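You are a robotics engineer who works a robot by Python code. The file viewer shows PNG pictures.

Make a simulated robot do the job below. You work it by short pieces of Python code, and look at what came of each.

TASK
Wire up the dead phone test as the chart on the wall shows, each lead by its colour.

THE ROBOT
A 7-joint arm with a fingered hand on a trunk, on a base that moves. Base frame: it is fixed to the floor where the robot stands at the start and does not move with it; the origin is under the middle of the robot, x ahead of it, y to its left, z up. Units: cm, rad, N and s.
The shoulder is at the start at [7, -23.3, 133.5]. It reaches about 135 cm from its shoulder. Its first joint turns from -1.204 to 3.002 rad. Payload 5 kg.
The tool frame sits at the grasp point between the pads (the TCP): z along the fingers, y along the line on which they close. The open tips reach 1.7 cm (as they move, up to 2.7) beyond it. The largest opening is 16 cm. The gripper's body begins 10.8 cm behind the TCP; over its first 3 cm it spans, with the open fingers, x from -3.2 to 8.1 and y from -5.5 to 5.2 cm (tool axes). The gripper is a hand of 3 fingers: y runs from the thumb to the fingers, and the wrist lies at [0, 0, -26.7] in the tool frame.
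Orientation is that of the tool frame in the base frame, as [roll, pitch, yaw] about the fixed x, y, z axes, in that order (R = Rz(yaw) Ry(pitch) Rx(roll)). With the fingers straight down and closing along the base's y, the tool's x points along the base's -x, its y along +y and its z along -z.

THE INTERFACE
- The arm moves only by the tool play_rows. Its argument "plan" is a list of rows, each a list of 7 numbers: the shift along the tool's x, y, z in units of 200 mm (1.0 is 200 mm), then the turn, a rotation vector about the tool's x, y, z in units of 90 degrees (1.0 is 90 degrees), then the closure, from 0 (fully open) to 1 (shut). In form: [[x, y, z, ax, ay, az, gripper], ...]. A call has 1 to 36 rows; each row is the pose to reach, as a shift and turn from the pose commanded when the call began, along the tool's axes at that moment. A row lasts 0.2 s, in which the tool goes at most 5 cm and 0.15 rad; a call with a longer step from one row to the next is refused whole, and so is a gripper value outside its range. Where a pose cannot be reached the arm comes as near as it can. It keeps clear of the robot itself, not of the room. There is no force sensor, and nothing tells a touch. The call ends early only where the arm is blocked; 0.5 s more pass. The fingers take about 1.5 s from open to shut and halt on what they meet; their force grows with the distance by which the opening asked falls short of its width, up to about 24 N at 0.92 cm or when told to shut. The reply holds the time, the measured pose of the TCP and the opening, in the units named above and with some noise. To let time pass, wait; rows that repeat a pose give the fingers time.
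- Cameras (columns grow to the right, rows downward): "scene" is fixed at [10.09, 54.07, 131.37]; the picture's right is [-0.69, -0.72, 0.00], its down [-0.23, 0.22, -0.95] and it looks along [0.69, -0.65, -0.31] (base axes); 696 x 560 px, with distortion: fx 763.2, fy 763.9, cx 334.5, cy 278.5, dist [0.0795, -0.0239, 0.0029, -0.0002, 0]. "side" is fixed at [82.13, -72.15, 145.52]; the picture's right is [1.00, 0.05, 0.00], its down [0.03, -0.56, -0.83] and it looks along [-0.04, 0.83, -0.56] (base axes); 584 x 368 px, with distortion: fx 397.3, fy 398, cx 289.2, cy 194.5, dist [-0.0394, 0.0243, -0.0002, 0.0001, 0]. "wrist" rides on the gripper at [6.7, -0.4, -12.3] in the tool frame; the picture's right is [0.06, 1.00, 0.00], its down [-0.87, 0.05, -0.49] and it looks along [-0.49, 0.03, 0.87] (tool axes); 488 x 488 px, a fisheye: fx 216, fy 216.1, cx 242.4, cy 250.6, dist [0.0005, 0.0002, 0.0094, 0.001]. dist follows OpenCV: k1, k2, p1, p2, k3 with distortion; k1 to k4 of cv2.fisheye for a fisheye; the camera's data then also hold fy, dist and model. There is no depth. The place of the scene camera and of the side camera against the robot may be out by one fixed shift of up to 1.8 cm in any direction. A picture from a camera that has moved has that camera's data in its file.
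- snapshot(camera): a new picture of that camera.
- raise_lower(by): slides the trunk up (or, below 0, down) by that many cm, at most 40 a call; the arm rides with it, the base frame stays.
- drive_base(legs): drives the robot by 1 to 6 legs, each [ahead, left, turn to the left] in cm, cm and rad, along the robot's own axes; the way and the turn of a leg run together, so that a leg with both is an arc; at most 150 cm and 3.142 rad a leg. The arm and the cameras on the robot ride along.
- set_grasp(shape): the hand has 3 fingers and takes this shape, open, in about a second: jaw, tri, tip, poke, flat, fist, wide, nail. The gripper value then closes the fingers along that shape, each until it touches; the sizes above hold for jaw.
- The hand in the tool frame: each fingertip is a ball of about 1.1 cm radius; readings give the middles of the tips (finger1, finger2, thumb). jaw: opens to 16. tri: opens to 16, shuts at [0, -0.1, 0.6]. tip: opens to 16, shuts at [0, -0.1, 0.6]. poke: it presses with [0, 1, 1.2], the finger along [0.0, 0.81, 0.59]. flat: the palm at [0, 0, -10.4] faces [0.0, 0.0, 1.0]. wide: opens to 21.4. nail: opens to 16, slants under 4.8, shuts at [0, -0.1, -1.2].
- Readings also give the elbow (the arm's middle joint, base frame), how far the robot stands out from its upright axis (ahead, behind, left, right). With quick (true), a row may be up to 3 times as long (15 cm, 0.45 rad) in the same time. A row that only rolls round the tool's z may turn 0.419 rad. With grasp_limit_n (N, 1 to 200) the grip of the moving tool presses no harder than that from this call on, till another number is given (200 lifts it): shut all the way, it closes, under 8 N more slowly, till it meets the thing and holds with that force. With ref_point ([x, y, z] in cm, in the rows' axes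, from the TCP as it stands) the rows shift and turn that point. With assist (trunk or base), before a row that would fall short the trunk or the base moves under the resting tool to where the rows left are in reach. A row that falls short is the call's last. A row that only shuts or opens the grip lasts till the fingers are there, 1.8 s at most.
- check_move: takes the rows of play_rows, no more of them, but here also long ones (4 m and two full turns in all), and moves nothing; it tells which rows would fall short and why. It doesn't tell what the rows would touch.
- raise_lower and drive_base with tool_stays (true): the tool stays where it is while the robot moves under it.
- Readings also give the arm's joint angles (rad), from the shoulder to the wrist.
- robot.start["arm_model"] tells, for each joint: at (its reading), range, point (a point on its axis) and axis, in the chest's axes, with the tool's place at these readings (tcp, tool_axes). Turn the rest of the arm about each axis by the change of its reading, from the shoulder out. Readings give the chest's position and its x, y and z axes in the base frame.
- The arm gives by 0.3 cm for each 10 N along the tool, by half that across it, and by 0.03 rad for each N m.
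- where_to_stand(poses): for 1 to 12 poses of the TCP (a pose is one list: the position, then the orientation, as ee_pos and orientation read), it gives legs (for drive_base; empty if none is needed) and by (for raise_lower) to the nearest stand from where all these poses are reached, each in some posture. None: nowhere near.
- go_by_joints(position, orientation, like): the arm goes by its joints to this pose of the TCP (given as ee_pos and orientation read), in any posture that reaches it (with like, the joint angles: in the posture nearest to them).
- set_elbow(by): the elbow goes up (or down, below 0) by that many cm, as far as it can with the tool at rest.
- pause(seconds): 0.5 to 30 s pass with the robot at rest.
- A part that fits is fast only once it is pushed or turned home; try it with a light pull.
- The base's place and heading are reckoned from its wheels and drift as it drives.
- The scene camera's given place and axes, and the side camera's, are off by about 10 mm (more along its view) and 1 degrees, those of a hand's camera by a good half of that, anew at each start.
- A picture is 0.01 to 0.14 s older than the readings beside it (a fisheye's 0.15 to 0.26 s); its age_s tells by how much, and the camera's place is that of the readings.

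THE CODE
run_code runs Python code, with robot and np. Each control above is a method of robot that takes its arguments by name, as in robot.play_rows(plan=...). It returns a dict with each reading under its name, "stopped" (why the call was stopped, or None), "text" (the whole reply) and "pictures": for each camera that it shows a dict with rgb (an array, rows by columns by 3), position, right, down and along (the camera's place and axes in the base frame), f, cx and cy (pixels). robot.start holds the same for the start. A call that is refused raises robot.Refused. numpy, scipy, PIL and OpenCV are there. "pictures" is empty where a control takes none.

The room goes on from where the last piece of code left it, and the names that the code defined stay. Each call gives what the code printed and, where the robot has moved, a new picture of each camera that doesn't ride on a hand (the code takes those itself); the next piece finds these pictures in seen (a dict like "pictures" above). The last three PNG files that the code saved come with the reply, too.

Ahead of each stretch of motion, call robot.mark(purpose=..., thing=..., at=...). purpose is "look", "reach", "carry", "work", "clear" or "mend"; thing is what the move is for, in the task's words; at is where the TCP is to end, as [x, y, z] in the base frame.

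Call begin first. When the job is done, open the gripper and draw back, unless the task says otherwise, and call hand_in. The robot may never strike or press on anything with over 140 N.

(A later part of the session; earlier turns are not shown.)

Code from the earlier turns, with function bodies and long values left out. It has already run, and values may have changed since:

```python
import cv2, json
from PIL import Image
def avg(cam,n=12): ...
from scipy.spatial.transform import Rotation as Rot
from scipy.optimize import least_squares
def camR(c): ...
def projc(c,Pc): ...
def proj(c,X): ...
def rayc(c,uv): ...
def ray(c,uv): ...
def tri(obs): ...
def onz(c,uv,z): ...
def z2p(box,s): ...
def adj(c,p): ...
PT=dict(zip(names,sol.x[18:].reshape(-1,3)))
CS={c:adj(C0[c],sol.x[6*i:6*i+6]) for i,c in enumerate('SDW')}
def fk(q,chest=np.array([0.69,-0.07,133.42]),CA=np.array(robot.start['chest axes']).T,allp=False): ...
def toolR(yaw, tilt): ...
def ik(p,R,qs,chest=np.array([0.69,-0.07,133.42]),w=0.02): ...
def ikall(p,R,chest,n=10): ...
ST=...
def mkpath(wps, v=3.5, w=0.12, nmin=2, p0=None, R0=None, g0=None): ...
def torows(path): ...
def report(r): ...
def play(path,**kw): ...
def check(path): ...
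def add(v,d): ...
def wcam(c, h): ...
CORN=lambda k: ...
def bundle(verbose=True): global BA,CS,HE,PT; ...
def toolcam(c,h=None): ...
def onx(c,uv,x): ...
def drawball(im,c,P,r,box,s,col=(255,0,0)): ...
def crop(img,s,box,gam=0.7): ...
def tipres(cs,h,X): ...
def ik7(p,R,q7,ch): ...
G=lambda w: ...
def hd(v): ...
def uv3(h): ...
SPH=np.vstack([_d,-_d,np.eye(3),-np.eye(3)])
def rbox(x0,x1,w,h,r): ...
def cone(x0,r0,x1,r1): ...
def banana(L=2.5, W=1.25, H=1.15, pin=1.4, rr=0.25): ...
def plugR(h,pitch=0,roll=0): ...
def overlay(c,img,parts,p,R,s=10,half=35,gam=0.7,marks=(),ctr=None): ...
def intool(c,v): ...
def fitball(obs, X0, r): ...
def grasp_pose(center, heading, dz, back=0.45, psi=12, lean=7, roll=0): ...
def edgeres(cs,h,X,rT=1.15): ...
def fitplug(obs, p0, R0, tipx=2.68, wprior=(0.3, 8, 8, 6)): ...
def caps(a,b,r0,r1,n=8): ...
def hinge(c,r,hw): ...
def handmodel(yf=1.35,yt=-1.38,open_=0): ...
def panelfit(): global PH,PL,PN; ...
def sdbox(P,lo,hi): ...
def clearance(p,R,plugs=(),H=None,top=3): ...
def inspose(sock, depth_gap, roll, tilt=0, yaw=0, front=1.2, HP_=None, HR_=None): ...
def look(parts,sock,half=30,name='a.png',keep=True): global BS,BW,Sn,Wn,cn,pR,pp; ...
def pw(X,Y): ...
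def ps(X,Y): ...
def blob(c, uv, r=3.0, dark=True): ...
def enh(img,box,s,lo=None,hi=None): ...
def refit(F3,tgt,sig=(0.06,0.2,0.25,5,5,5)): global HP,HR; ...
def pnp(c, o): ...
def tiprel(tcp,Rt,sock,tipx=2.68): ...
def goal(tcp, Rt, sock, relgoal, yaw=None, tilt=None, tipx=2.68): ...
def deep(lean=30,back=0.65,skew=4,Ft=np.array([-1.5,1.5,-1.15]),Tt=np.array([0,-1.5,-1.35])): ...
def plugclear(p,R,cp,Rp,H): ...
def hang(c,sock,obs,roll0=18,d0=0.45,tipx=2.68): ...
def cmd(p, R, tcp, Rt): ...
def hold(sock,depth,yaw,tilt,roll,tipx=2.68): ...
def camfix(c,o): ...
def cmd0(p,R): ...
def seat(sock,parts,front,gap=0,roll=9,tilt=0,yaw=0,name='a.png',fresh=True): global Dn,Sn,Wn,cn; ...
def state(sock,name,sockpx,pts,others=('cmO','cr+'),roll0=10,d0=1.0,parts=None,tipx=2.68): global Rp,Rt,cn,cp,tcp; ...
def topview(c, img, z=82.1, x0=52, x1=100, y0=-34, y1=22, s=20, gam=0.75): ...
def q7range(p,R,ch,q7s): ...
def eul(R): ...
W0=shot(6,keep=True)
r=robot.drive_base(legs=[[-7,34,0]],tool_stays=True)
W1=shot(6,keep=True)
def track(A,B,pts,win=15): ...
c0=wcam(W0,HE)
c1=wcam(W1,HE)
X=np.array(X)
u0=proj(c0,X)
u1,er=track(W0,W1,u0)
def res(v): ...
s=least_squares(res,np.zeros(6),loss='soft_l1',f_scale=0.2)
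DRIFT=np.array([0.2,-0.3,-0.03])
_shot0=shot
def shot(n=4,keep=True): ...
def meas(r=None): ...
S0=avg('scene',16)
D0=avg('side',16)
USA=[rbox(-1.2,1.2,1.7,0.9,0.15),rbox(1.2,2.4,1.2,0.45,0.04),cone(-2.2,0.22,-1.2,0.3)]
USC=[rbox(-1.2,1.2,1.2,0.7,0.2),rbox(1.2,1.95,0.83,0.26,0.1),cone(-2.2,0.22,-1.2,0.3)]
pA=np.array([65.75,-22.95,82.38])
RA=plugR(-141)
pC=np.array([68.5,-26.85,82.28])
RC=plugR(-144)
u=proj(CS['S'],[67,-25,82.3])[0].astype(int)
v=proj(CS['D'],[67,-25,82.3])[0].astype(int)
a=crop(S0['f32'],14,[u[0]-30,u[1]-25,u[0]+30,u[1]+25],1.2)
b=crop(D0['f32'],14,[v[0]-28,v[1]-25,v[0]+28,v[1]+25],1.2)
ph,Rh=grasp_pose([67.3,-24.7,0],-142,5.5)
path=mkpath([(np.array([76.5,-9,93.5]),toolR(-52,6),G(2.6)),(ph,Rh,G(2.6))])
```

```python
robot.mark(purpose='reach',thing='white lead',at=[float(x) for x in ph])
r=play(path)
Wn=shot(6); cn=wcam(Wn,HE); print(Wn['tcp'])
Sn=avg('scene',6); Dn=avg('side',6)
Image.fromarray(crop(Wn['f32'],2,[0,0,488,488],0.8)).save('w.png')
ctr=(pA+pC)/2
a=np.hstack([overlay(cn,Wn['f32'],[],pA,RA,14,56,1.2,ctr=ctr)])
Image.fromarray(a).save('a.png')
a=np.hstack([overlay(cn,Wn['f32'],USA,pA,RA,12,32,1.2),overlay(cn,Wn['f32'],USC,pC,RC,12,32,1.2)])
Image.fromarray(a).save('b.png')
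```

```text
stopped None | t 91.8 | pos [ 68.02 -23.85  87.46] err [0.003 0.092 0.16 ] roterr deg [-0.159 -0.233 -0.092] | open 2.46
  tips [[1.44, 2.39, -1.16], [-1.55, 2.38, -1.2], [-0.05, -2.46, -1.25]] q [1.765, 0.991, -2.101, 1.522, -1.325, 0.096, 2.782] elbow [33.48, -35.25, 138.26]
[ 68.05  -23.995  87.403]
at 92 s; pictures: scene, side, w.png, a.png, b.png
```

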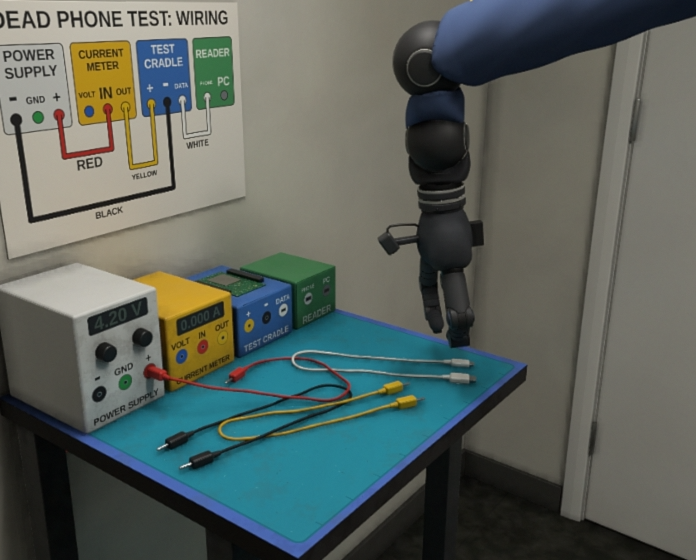

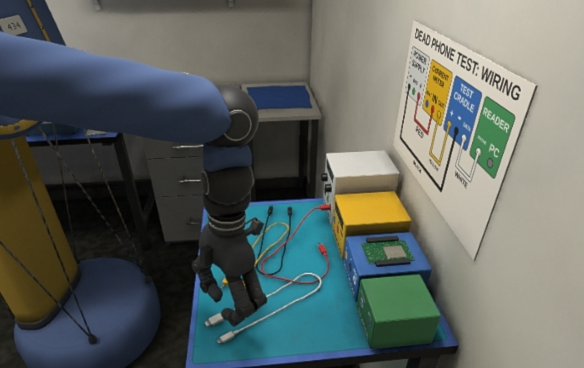

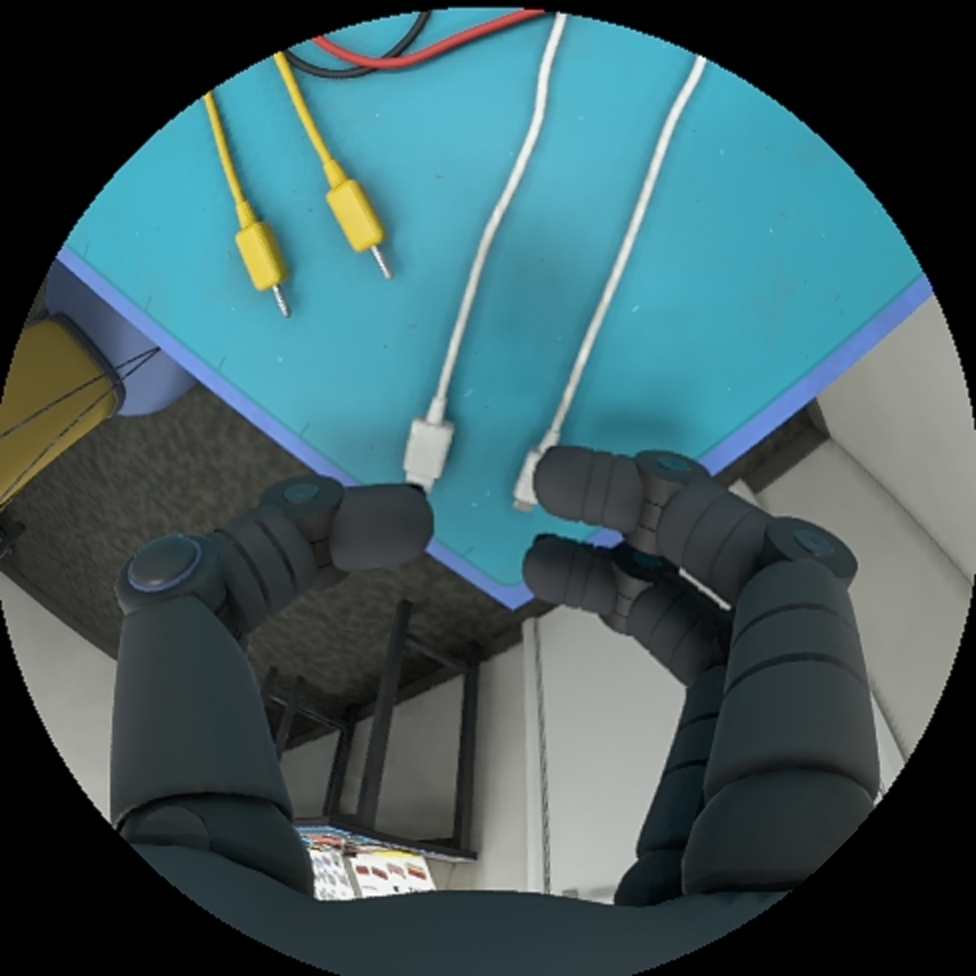

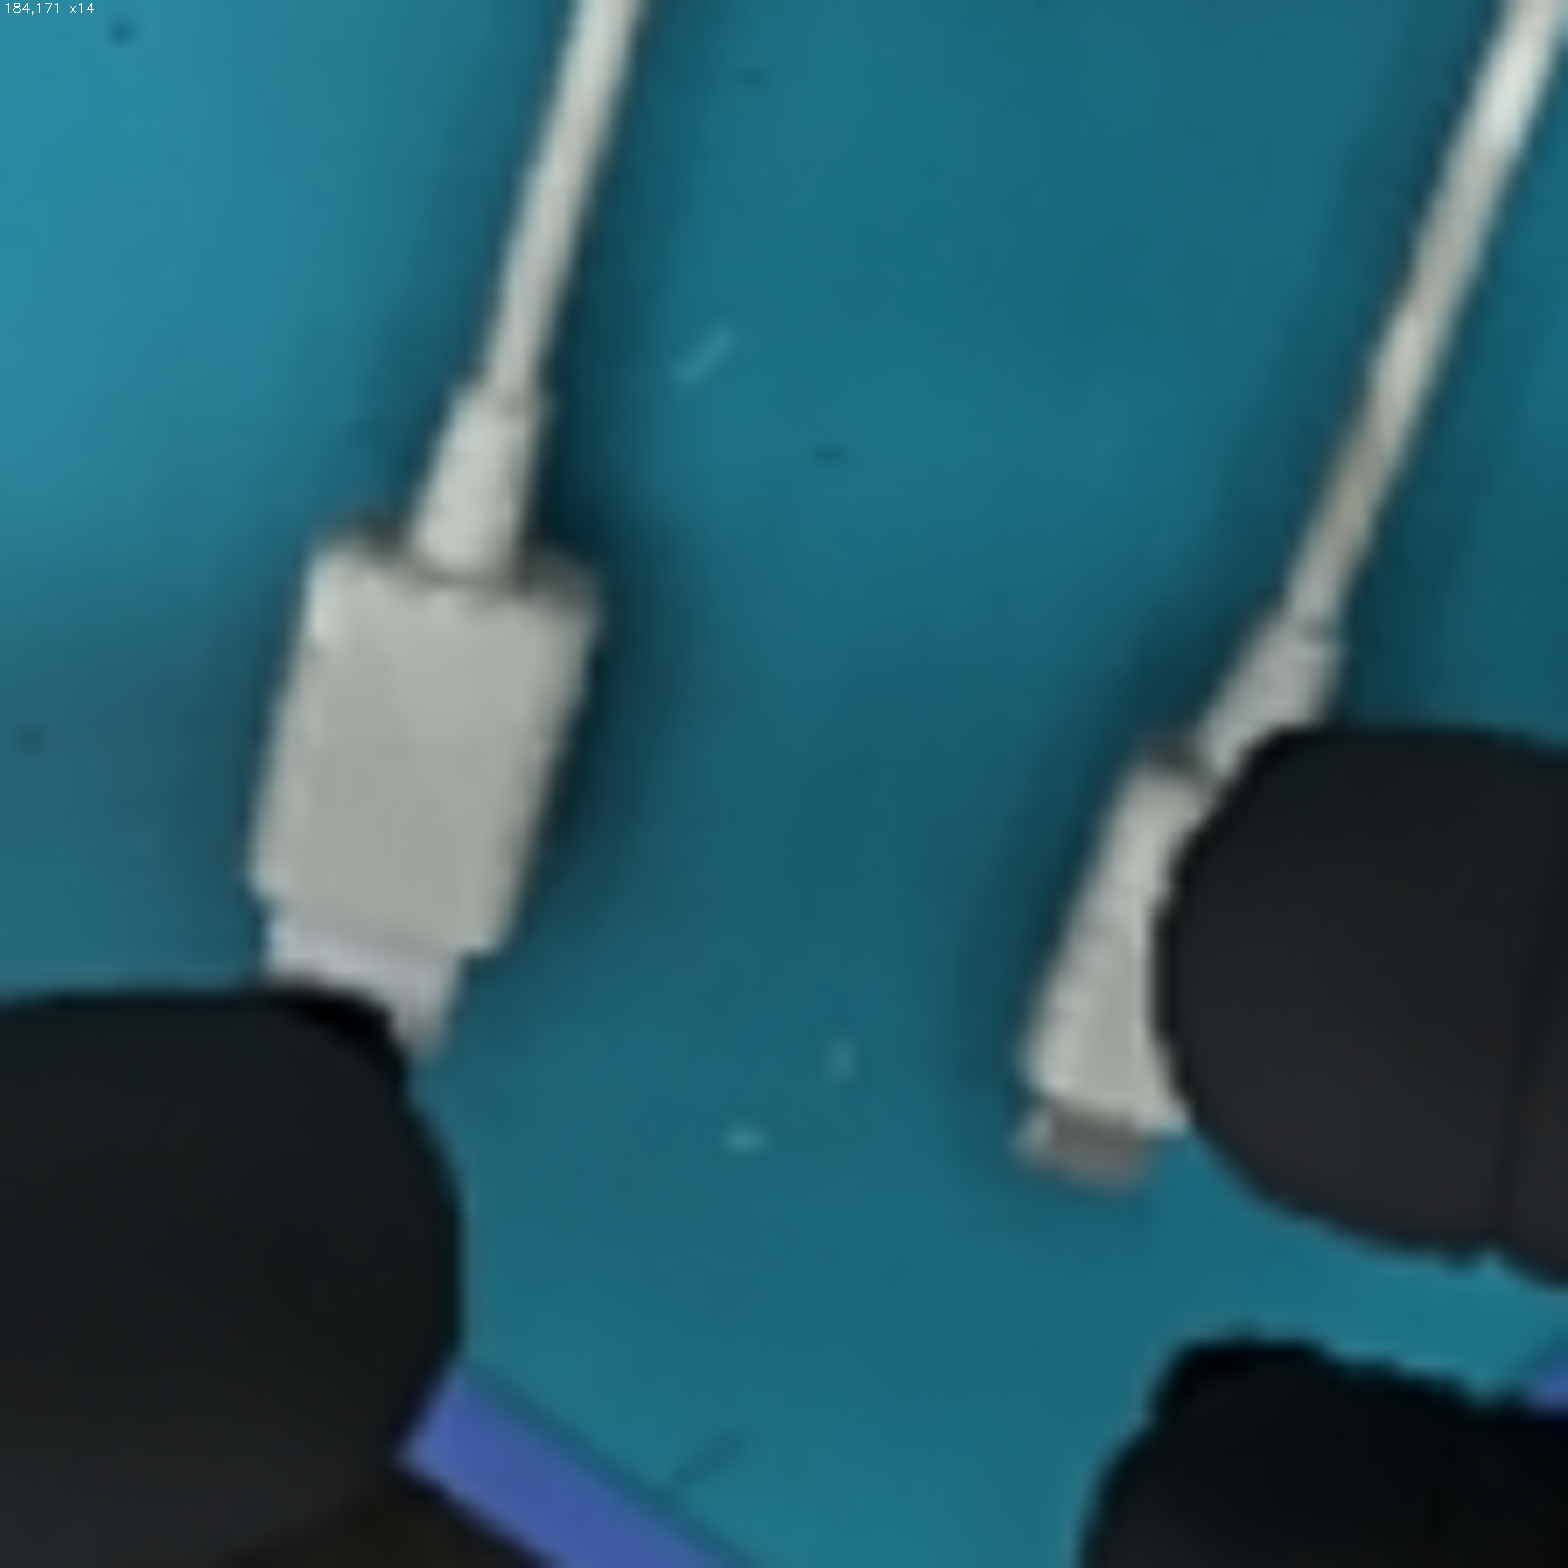

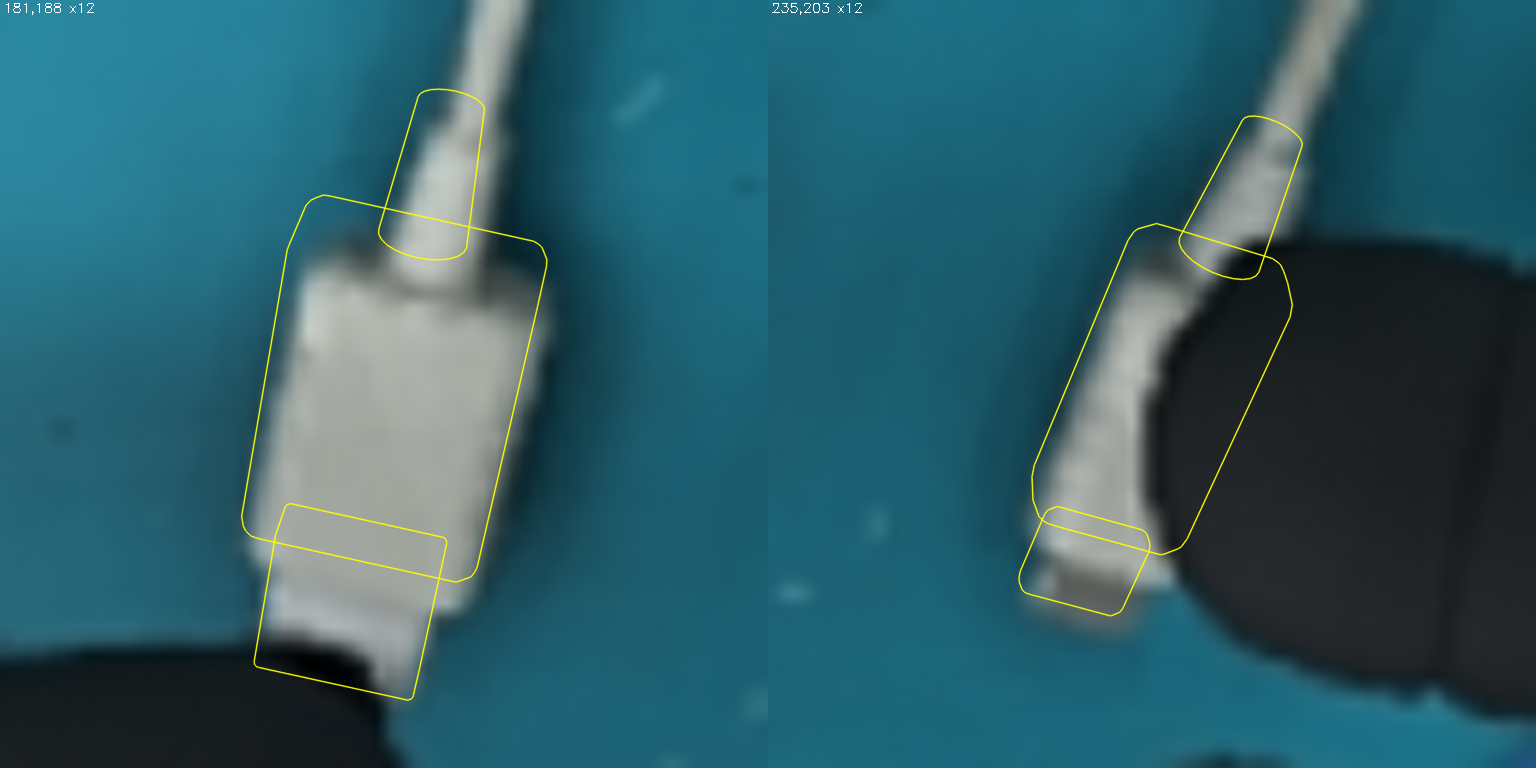

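```python
f=lambda X,Y:np.array([184+(X+0.5)/14-0.5,171+(Y+0.5)/14-0.5])
A=np.array([onz(cn,f(*p),82.65) for p in [(315,560),(602,615),(502,955),(248,892)]]); print(A)
print('wA size',np.linalg.norm(A[0]-A[1]),np.linalg.norm(A[2]-A[3]),np.linalg.norm(A[0]-A[3]),np.linalg.norm(A[1]-A[2]),'centre',A.mean(0),'heading',hd(A[2]+A[3]-A[0]-A[1]))
sh=np.array([onz(cn,f(*p),82.5) for p in [(270,930),(462,965),(432,1055)]]); print('shell',np.linalg.norm(sh[0]-sh[1]),(sh[2]-A.mean(0))@uv3(-141))
rl=onz(cn,f(505,395),82.4); print('relief end',rl,hd(A.mean(0)-rl))
C=np.array([onz(cn,f(*p),82.55) for p in [(1135,775),(1022,1090),(1190,1135)]]); print(C); print('wC',np.linalg.norm(C[1]-C[2]),np.linalg.norm(C[0]-C[1]),'centre',(C[0]+C[2])/2,hd(C[1]-C[0]))
tp=np.array([onz(cn,f(*p),82.35) for p in [(1012,1155),(1138,1195)]]); rlc=onz(cn,f(1308,632),82.35); print('tip',tp.mean(0),np.linalg.norm(tp[0]-tp[1]),'relief',rlc,hd(tp.mean(0)-rlc),np.linalg.norm(tp.mean(0)-rlc))
# corner of the table and yellow tips against the known places
for k,uv,z in [('tNR',(513/2,609/2),81.93),('y1t',(391/2,277/2),82.45)]: print(k,onz(cn,np.array(uv),z)-PT[k])
print(ST['p'],Wn['tcp'],np.degrees(Rot.from_matrix(Wn['Rt']@ST['R'].T).as_rotvec()))
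def fingers_ov(c,img,s=10,half=40,p=None,R=None,gam=0.6):
    p=Wn['tcp'] if p is None else p; R=Wn['Rt'] if R is None else R
    return overlay(c,img,[t+1.1*SPH for t in Wn['tips']],p,R,s,half,gam)
Image.fromarray(np.hstack([fingers_ov(CS['S'],Sn['f32']),fingers_ov(CS['D'],Dn['f32'])])).save('a.png')
```

```text
[[ 65.991 -21.861  82.65 ]
 [ 67.083 -23.122  82.65 ]
 [ 65.121 -24.557  82.65 ]
 [ 64.152 -23.28   82.65 ]]
wA size 1.6680632260333756 1.6031236145370984 2.3227569313873517 2.4311478954255548 centre [ 65.586 -23.205  82.65 ] heading -143.0885039138776
shell 1.216097567967992 2.176167023906493
relief end [ 67.419 -21.803  82.4  ] -142.58915810024564
[[ 68.917 -25.816  82.55 ]
 [ 67.074 -27.302  82.55 ]
 [ 67.745 -28.217  82.55 ]]
wC 1.1344725437840892 2.366959338804787 centre [ 68.331 -27.017  82.55 ] -141.1261442787995
tip [ 66.89  -28.188  82.35 ] 0.8934718445898829 relief [ 70.221 -25.704  82.35 ] -143.29606449558787 4.15525165846983
tNR [ 0.142 -0.424 -0.003]
y1t [-0.177 -0.207  0.021]
[ 68.017 -23.942  87.3  ] [ 68.05  -23.995  87.403] [-0.036 -0.298  0.043]
at 92 s; pictures: a.png
```

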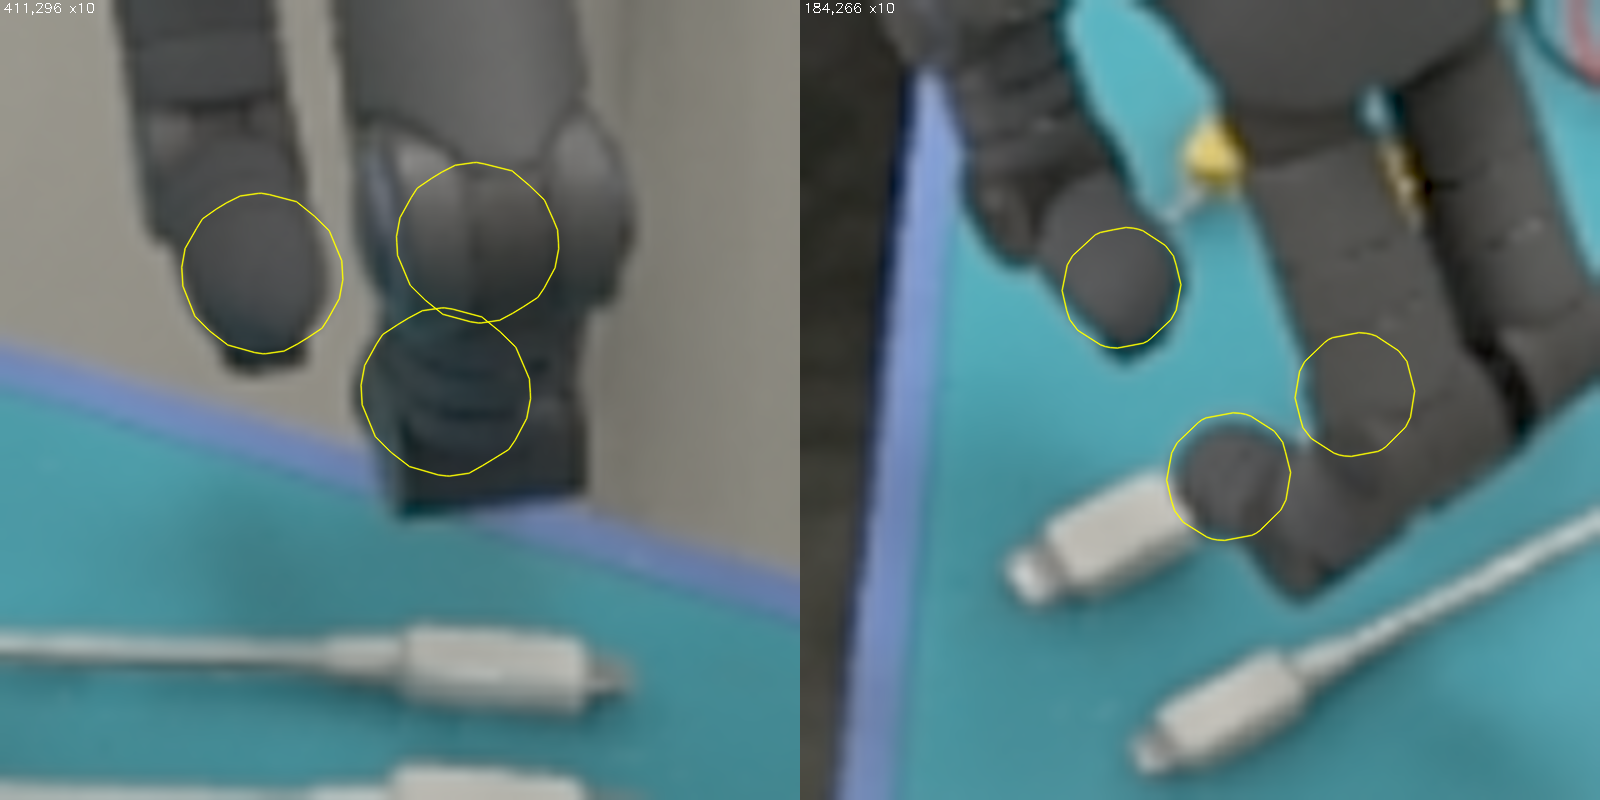

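```python
USA=[rbox(-1.2,1.2,1.6,0.8,0.12),rbox(1.2,2.18,1.2,0.45,0.04),cone(-2.25,0.22,-1.2,0.3)]
USC=[rbox(-1.2,1.2,1.15,0.68,0.18),rbox(1.2,1.88,0.84,0.27,0.1),cone(-2.25,0.22,-1.2,0.3)]
pC=np.array([68.37,-27.05,82.3]); hC=-143.3; RC=plugR(hC); pA=np.array([65.6,-23.2,82.35]); RA=plugR(-142.8)
off=Wn['tcp']-ST['p']; off[2]=0
pg,Rg=grasp_pose(pC-off,hC,-0.05,back=0.5,psi=10,lean=2,roll=-2)
print(pg)
robot.mark(purpose='reach',thing="white lead's small plug",at=[float(x) for x in pg])
path=mkpath([(pg+[0,0,1.6],Rg,G(2.15)),(pg,Rg,G(2.15))],v=1.3); print(len(path))
r=play(path)
def tablelook(parts,p,R,name='a.png',n=4):
    global Wn,Sn,Dn,cn
    Wn=shot(n); Sn=avg('scene',n); Dn=avg('side',n); cn=wcam(Wn,HE)
    a=np.hstack([overlay(cn,Wn['f32'],parts,p,R,8,40,0.7),overlay(CS['S'],Sn['f32'],parts,p,R,10,32,0.6),overlay(CS['D'],Dn['f32'],parts,p,R,16,20,0.6)])
    b=np.hstack([overlay(cn,Wn['f32'],[],p,R,8,40,0.7),overlay(CS['S'],Sn['f32'],[],p,R,10,32,0.6),overlay(CS['D'],Dn['f32'],[],p,R,16,20,0.6)])
    Image.fromarray(np.vstack([a,b])).save(name)
    print('tcp',Wn['tcp'],'tips (B,F,T) in plug frame',[(R.T@(Wn['tcp']+Wn['Rt']@t-p)).round(2) for t in Wn['tips']])
tablelook(USC,pC,RC)
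```

```text
[ 69.193 -26.144  81.81 ]
7
stopped None | t 93.7 | pos [ 69.17 -26.21  82.24] err [-0.023 -0.066  0.43 ] roterr deg [ 0.14  -0.042  0.27 ] | open 2.11
  tips [[1.5, 2.15, -1.16], [-1.57, 2.12, -1.15], [-0.01, -2.19, -1.47]] q [1.695, 1.016, -2.105, 1.438, -1.194, 0.141, 2.745] elbow [32.67, -35.72, 135.48]
tcp [ 69.284 -26.341  82.15 ] tips (B,F,T) in plug frame [array([-3.05,  1.86,  0.88]), array([-0.03,  2.39,  0.95]), array([-0.8 , -2.12,  1.41])]
at 94 s; pictures: scene, side, a.png
```

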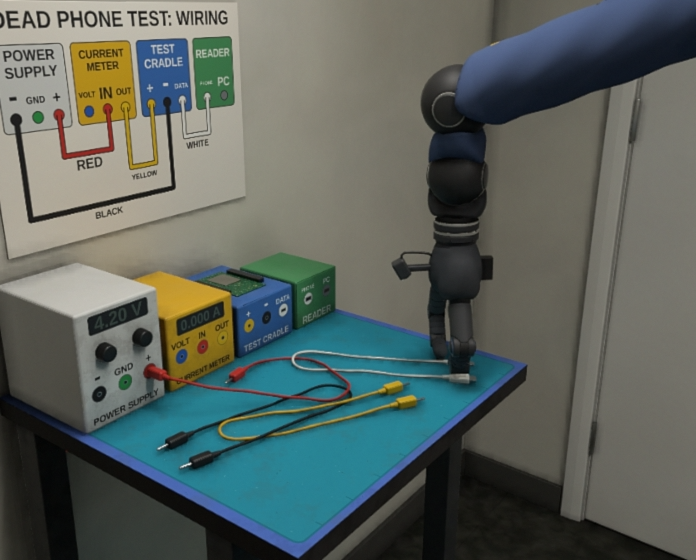

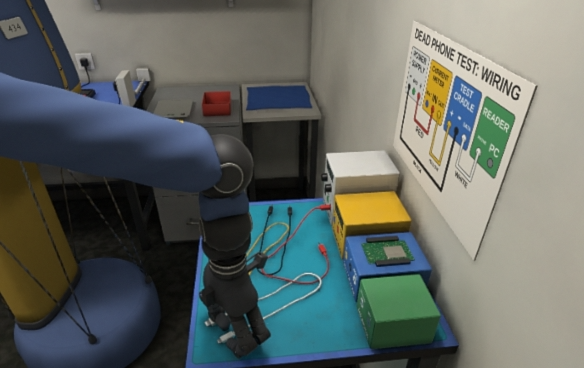

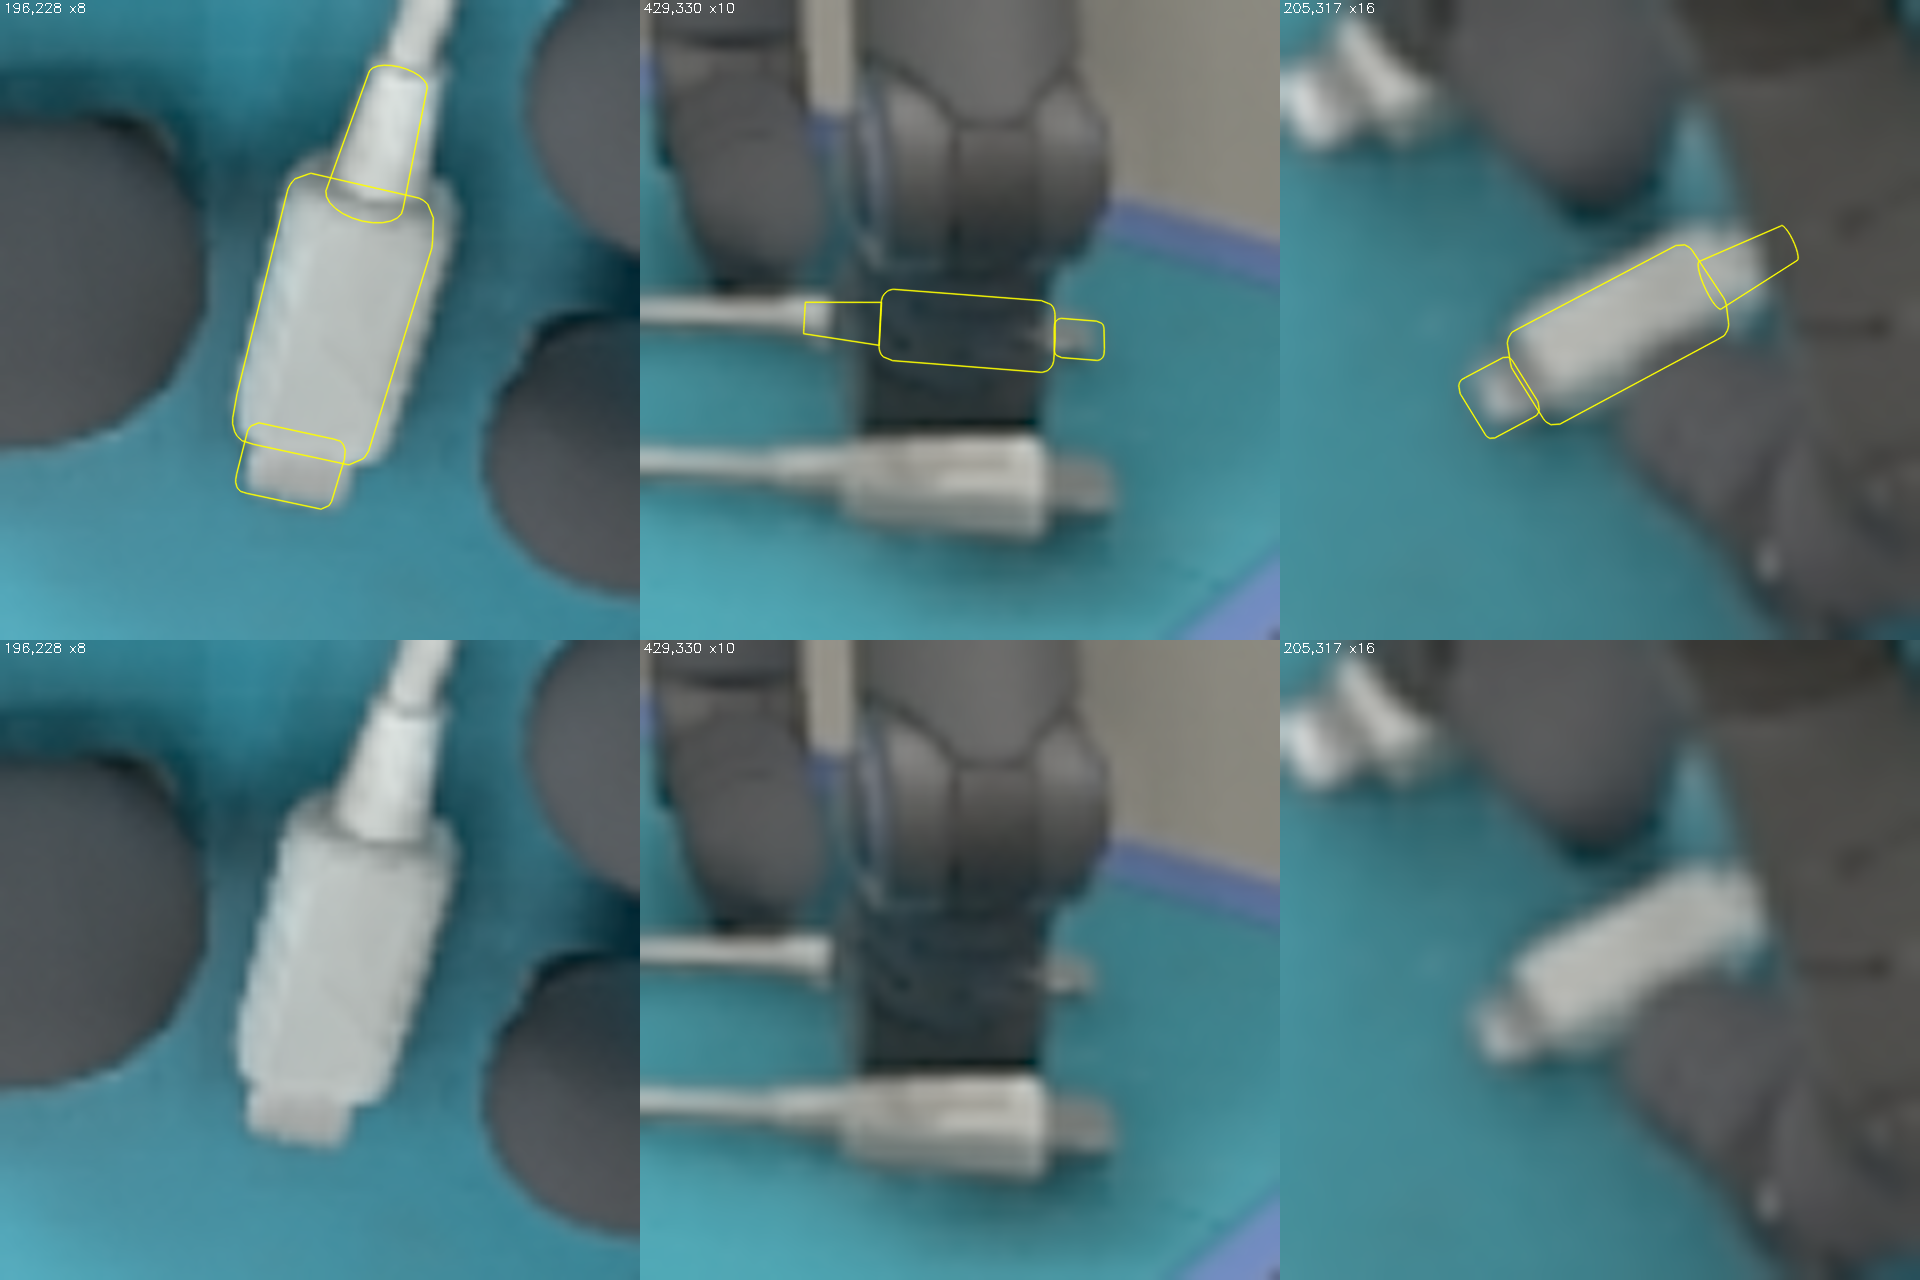

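```python
ty=ST['R'][:,1].copy(); ty[2]=0; ty/=np.linalg.norm(ty)
p1=ST['p']-1.5*ty+[0,0,0.08]
robot.mark(purpose='mend',thing="white lead's large plug, in the thumb's way",at=[float(x) for x in p1])
r=play(mkpath([(p1,ST['R'],G(4.3))],v=0.45))
tablelook(USC,pC,RC)
Image.fromarray(crop(Wn['f32'],4,[110,170,370,350],0.7)).save('w.png')
```

```text
stopped None | t 95.2 | pos [ 68.03 -25.19  81.96] err [-0.071 -0.075  0.07 ] roterr deg [ 0.059 -0.045  0.157] | open 4.61
  tips [[1.48, 3.26, -1.14], [-1.5, 3.24, -1.22], [-0.07, -3.83, -1.3]] q [1.695, 1.033, -2.096, 1.487, -1.196, 0.117, 2.775] elbow [31.64, -36.46, 135.25]
tcp [ 68.039 -25.149  82.076] tips (B,F,T) in plug frame [array([-2.95,  1.25,  0.75]), array([-0.01,  1.77,  0.92]), array([-0.16, -5.43,  1.22])]
at 95 s; pictures: scene, side, a.png, w.png
```

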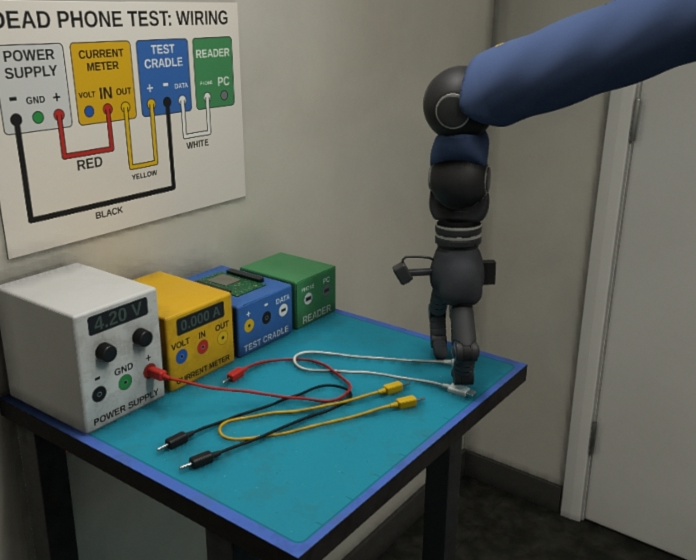

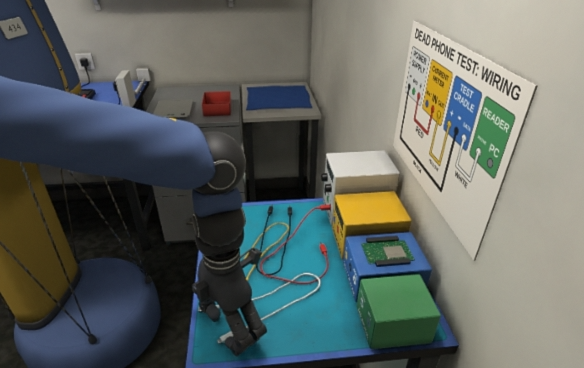

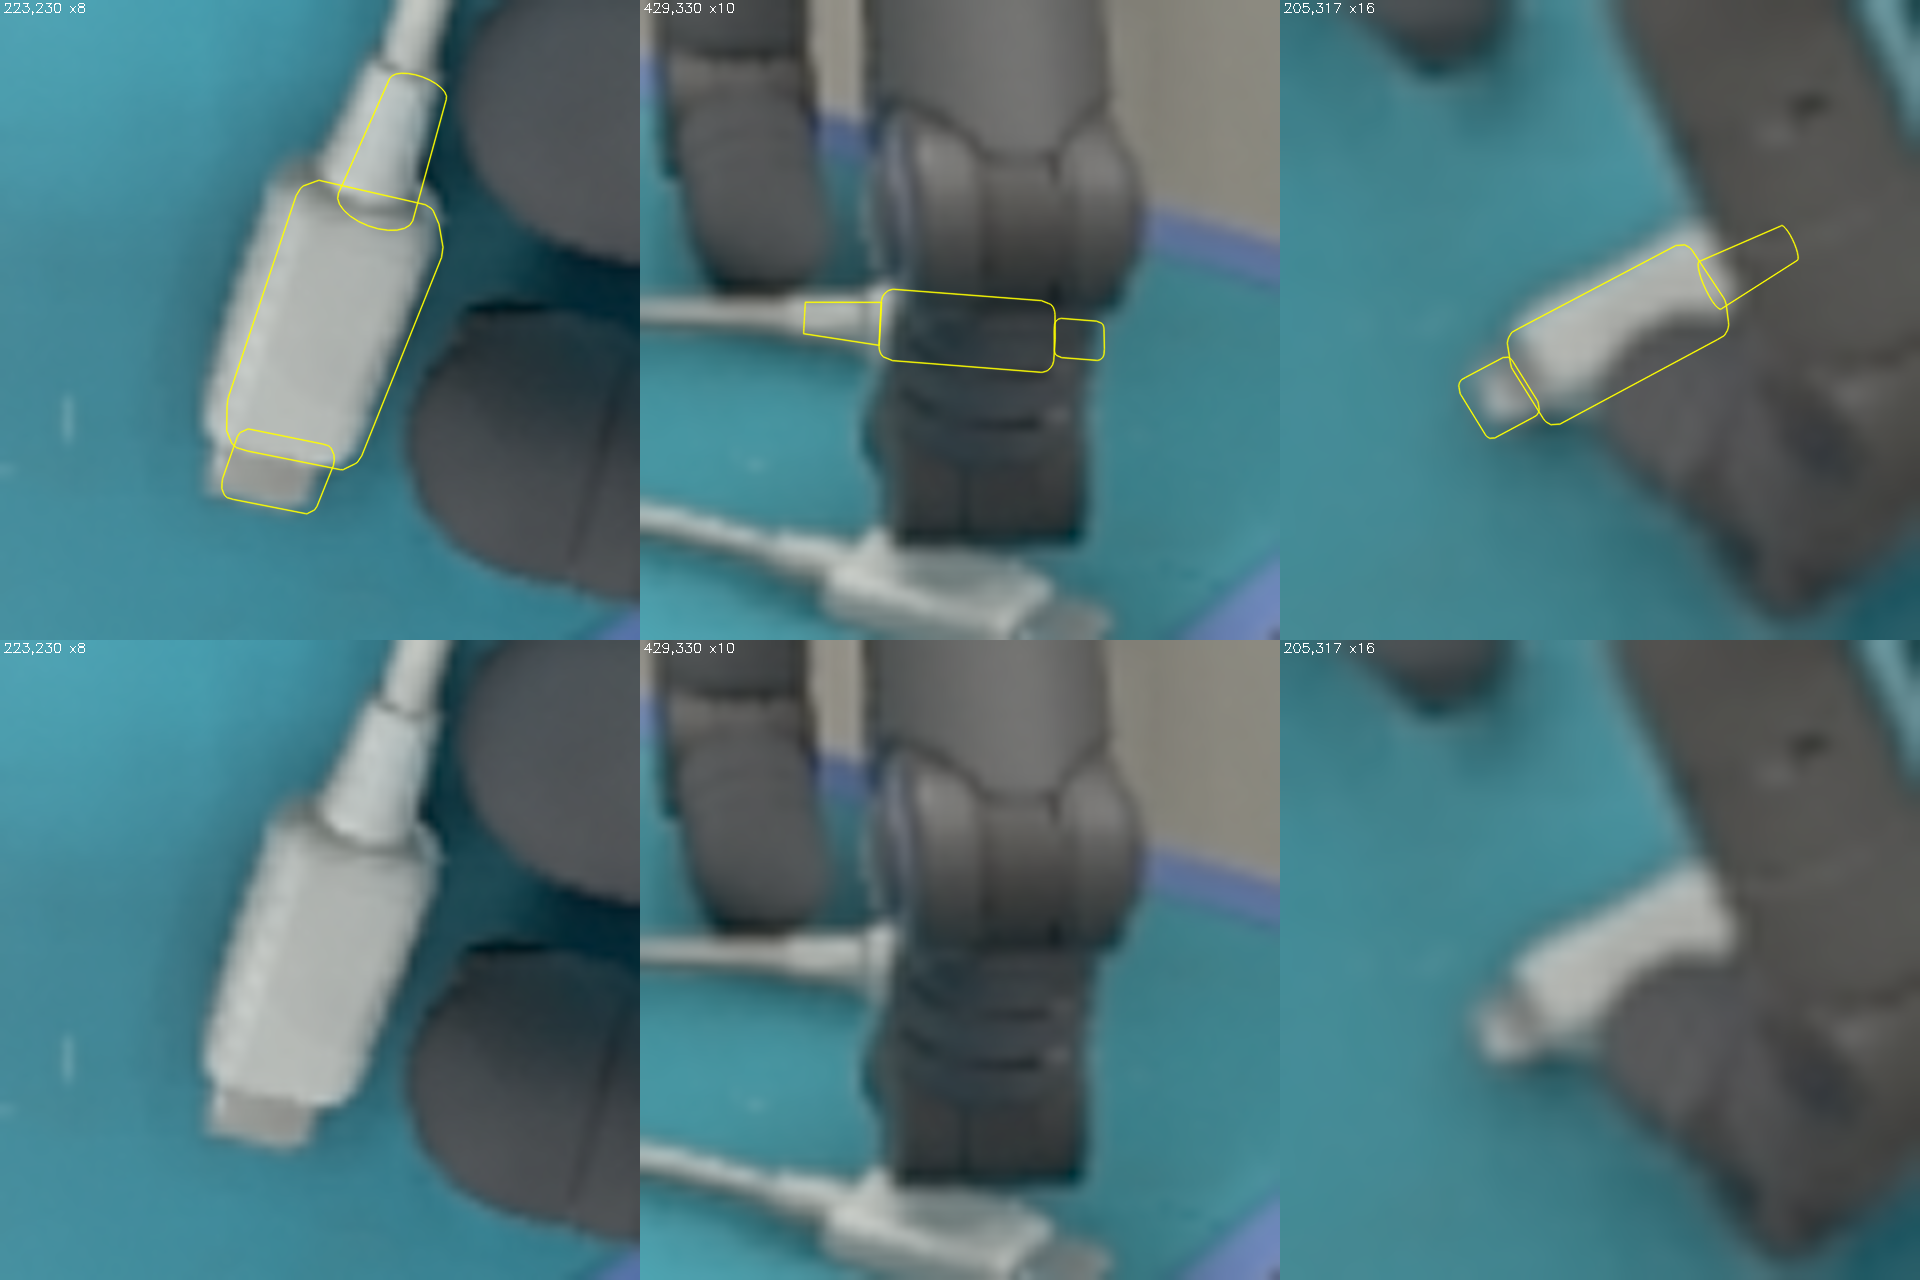

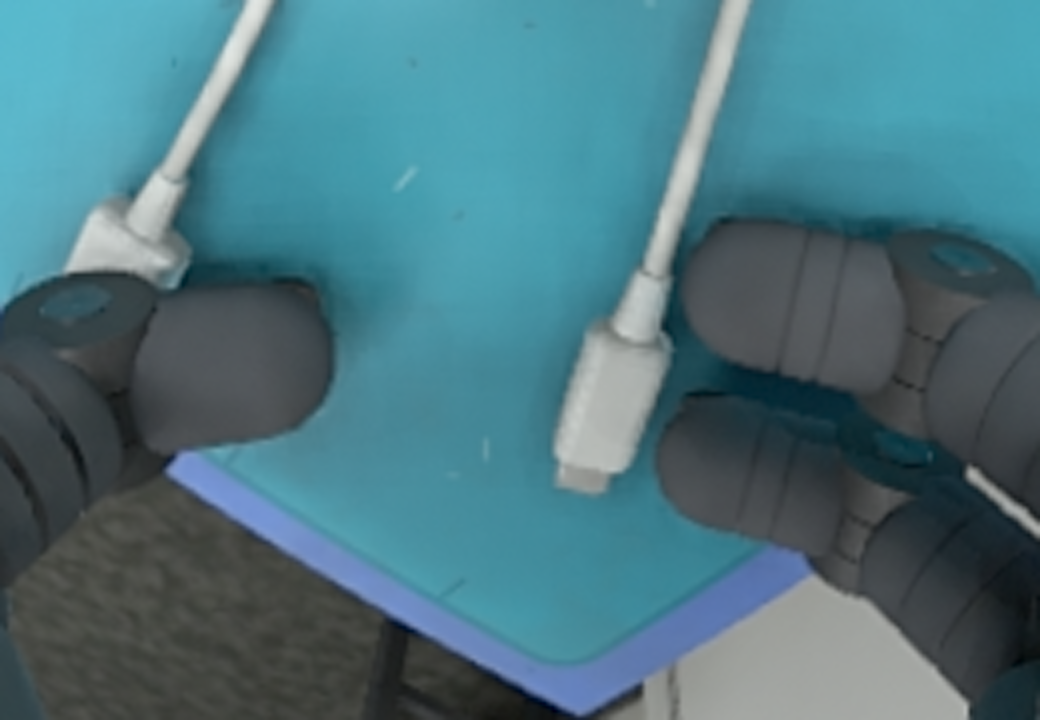

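```python
pg,Rg=grasp_pose(pC-off,hC,-0.12,back=0.62,psi=10,lean=1.5,roll=1.5)
robot.mark(purpose='reach',thing="white lead's small plug",at=[float(x) for x in pg])
path=mkpath([(ST['p']+[0,0,0.65],ST['R'],G(4.3)),(pg+[0,0,0.8],Rg,G(2.15)),(pg,Rg,G(2.15))],v=0.5); print(len(path))
r=play(path)
tablelook(USC,pC,RC)
Image.fromarray(crop(Wn['f32'],4,[110,170,370,350],0.7)).save('w.png')
```

```text
8
stopped None | t 97.3 | pos [ 69.32 -26.3   81.86] err [-0.022 -0.175  0.122] roterr deg [ 0.206 -0.143 -0.081] | open 2.15
  tips [[1.5, 2.09, -1.12], [-1.47, 2.06, -1.19], [-0.06, -2.24, -1.33]] q [1.688, 1.035, -2.089, 1.487, -1.176, 0.059, 2.782] elbow [31.58, -36.59, 134.9]
tcp [ 69.36  -26.278  81.969] tips (B,F,T) in plug frame [array([-3.12,  1.75,  0.79]), array([-0.19,  2.23,  0.93]), array([-0.84, -2.25,  0.96])]
at 97 s; pictures: scene, side, a.png, w.png
```

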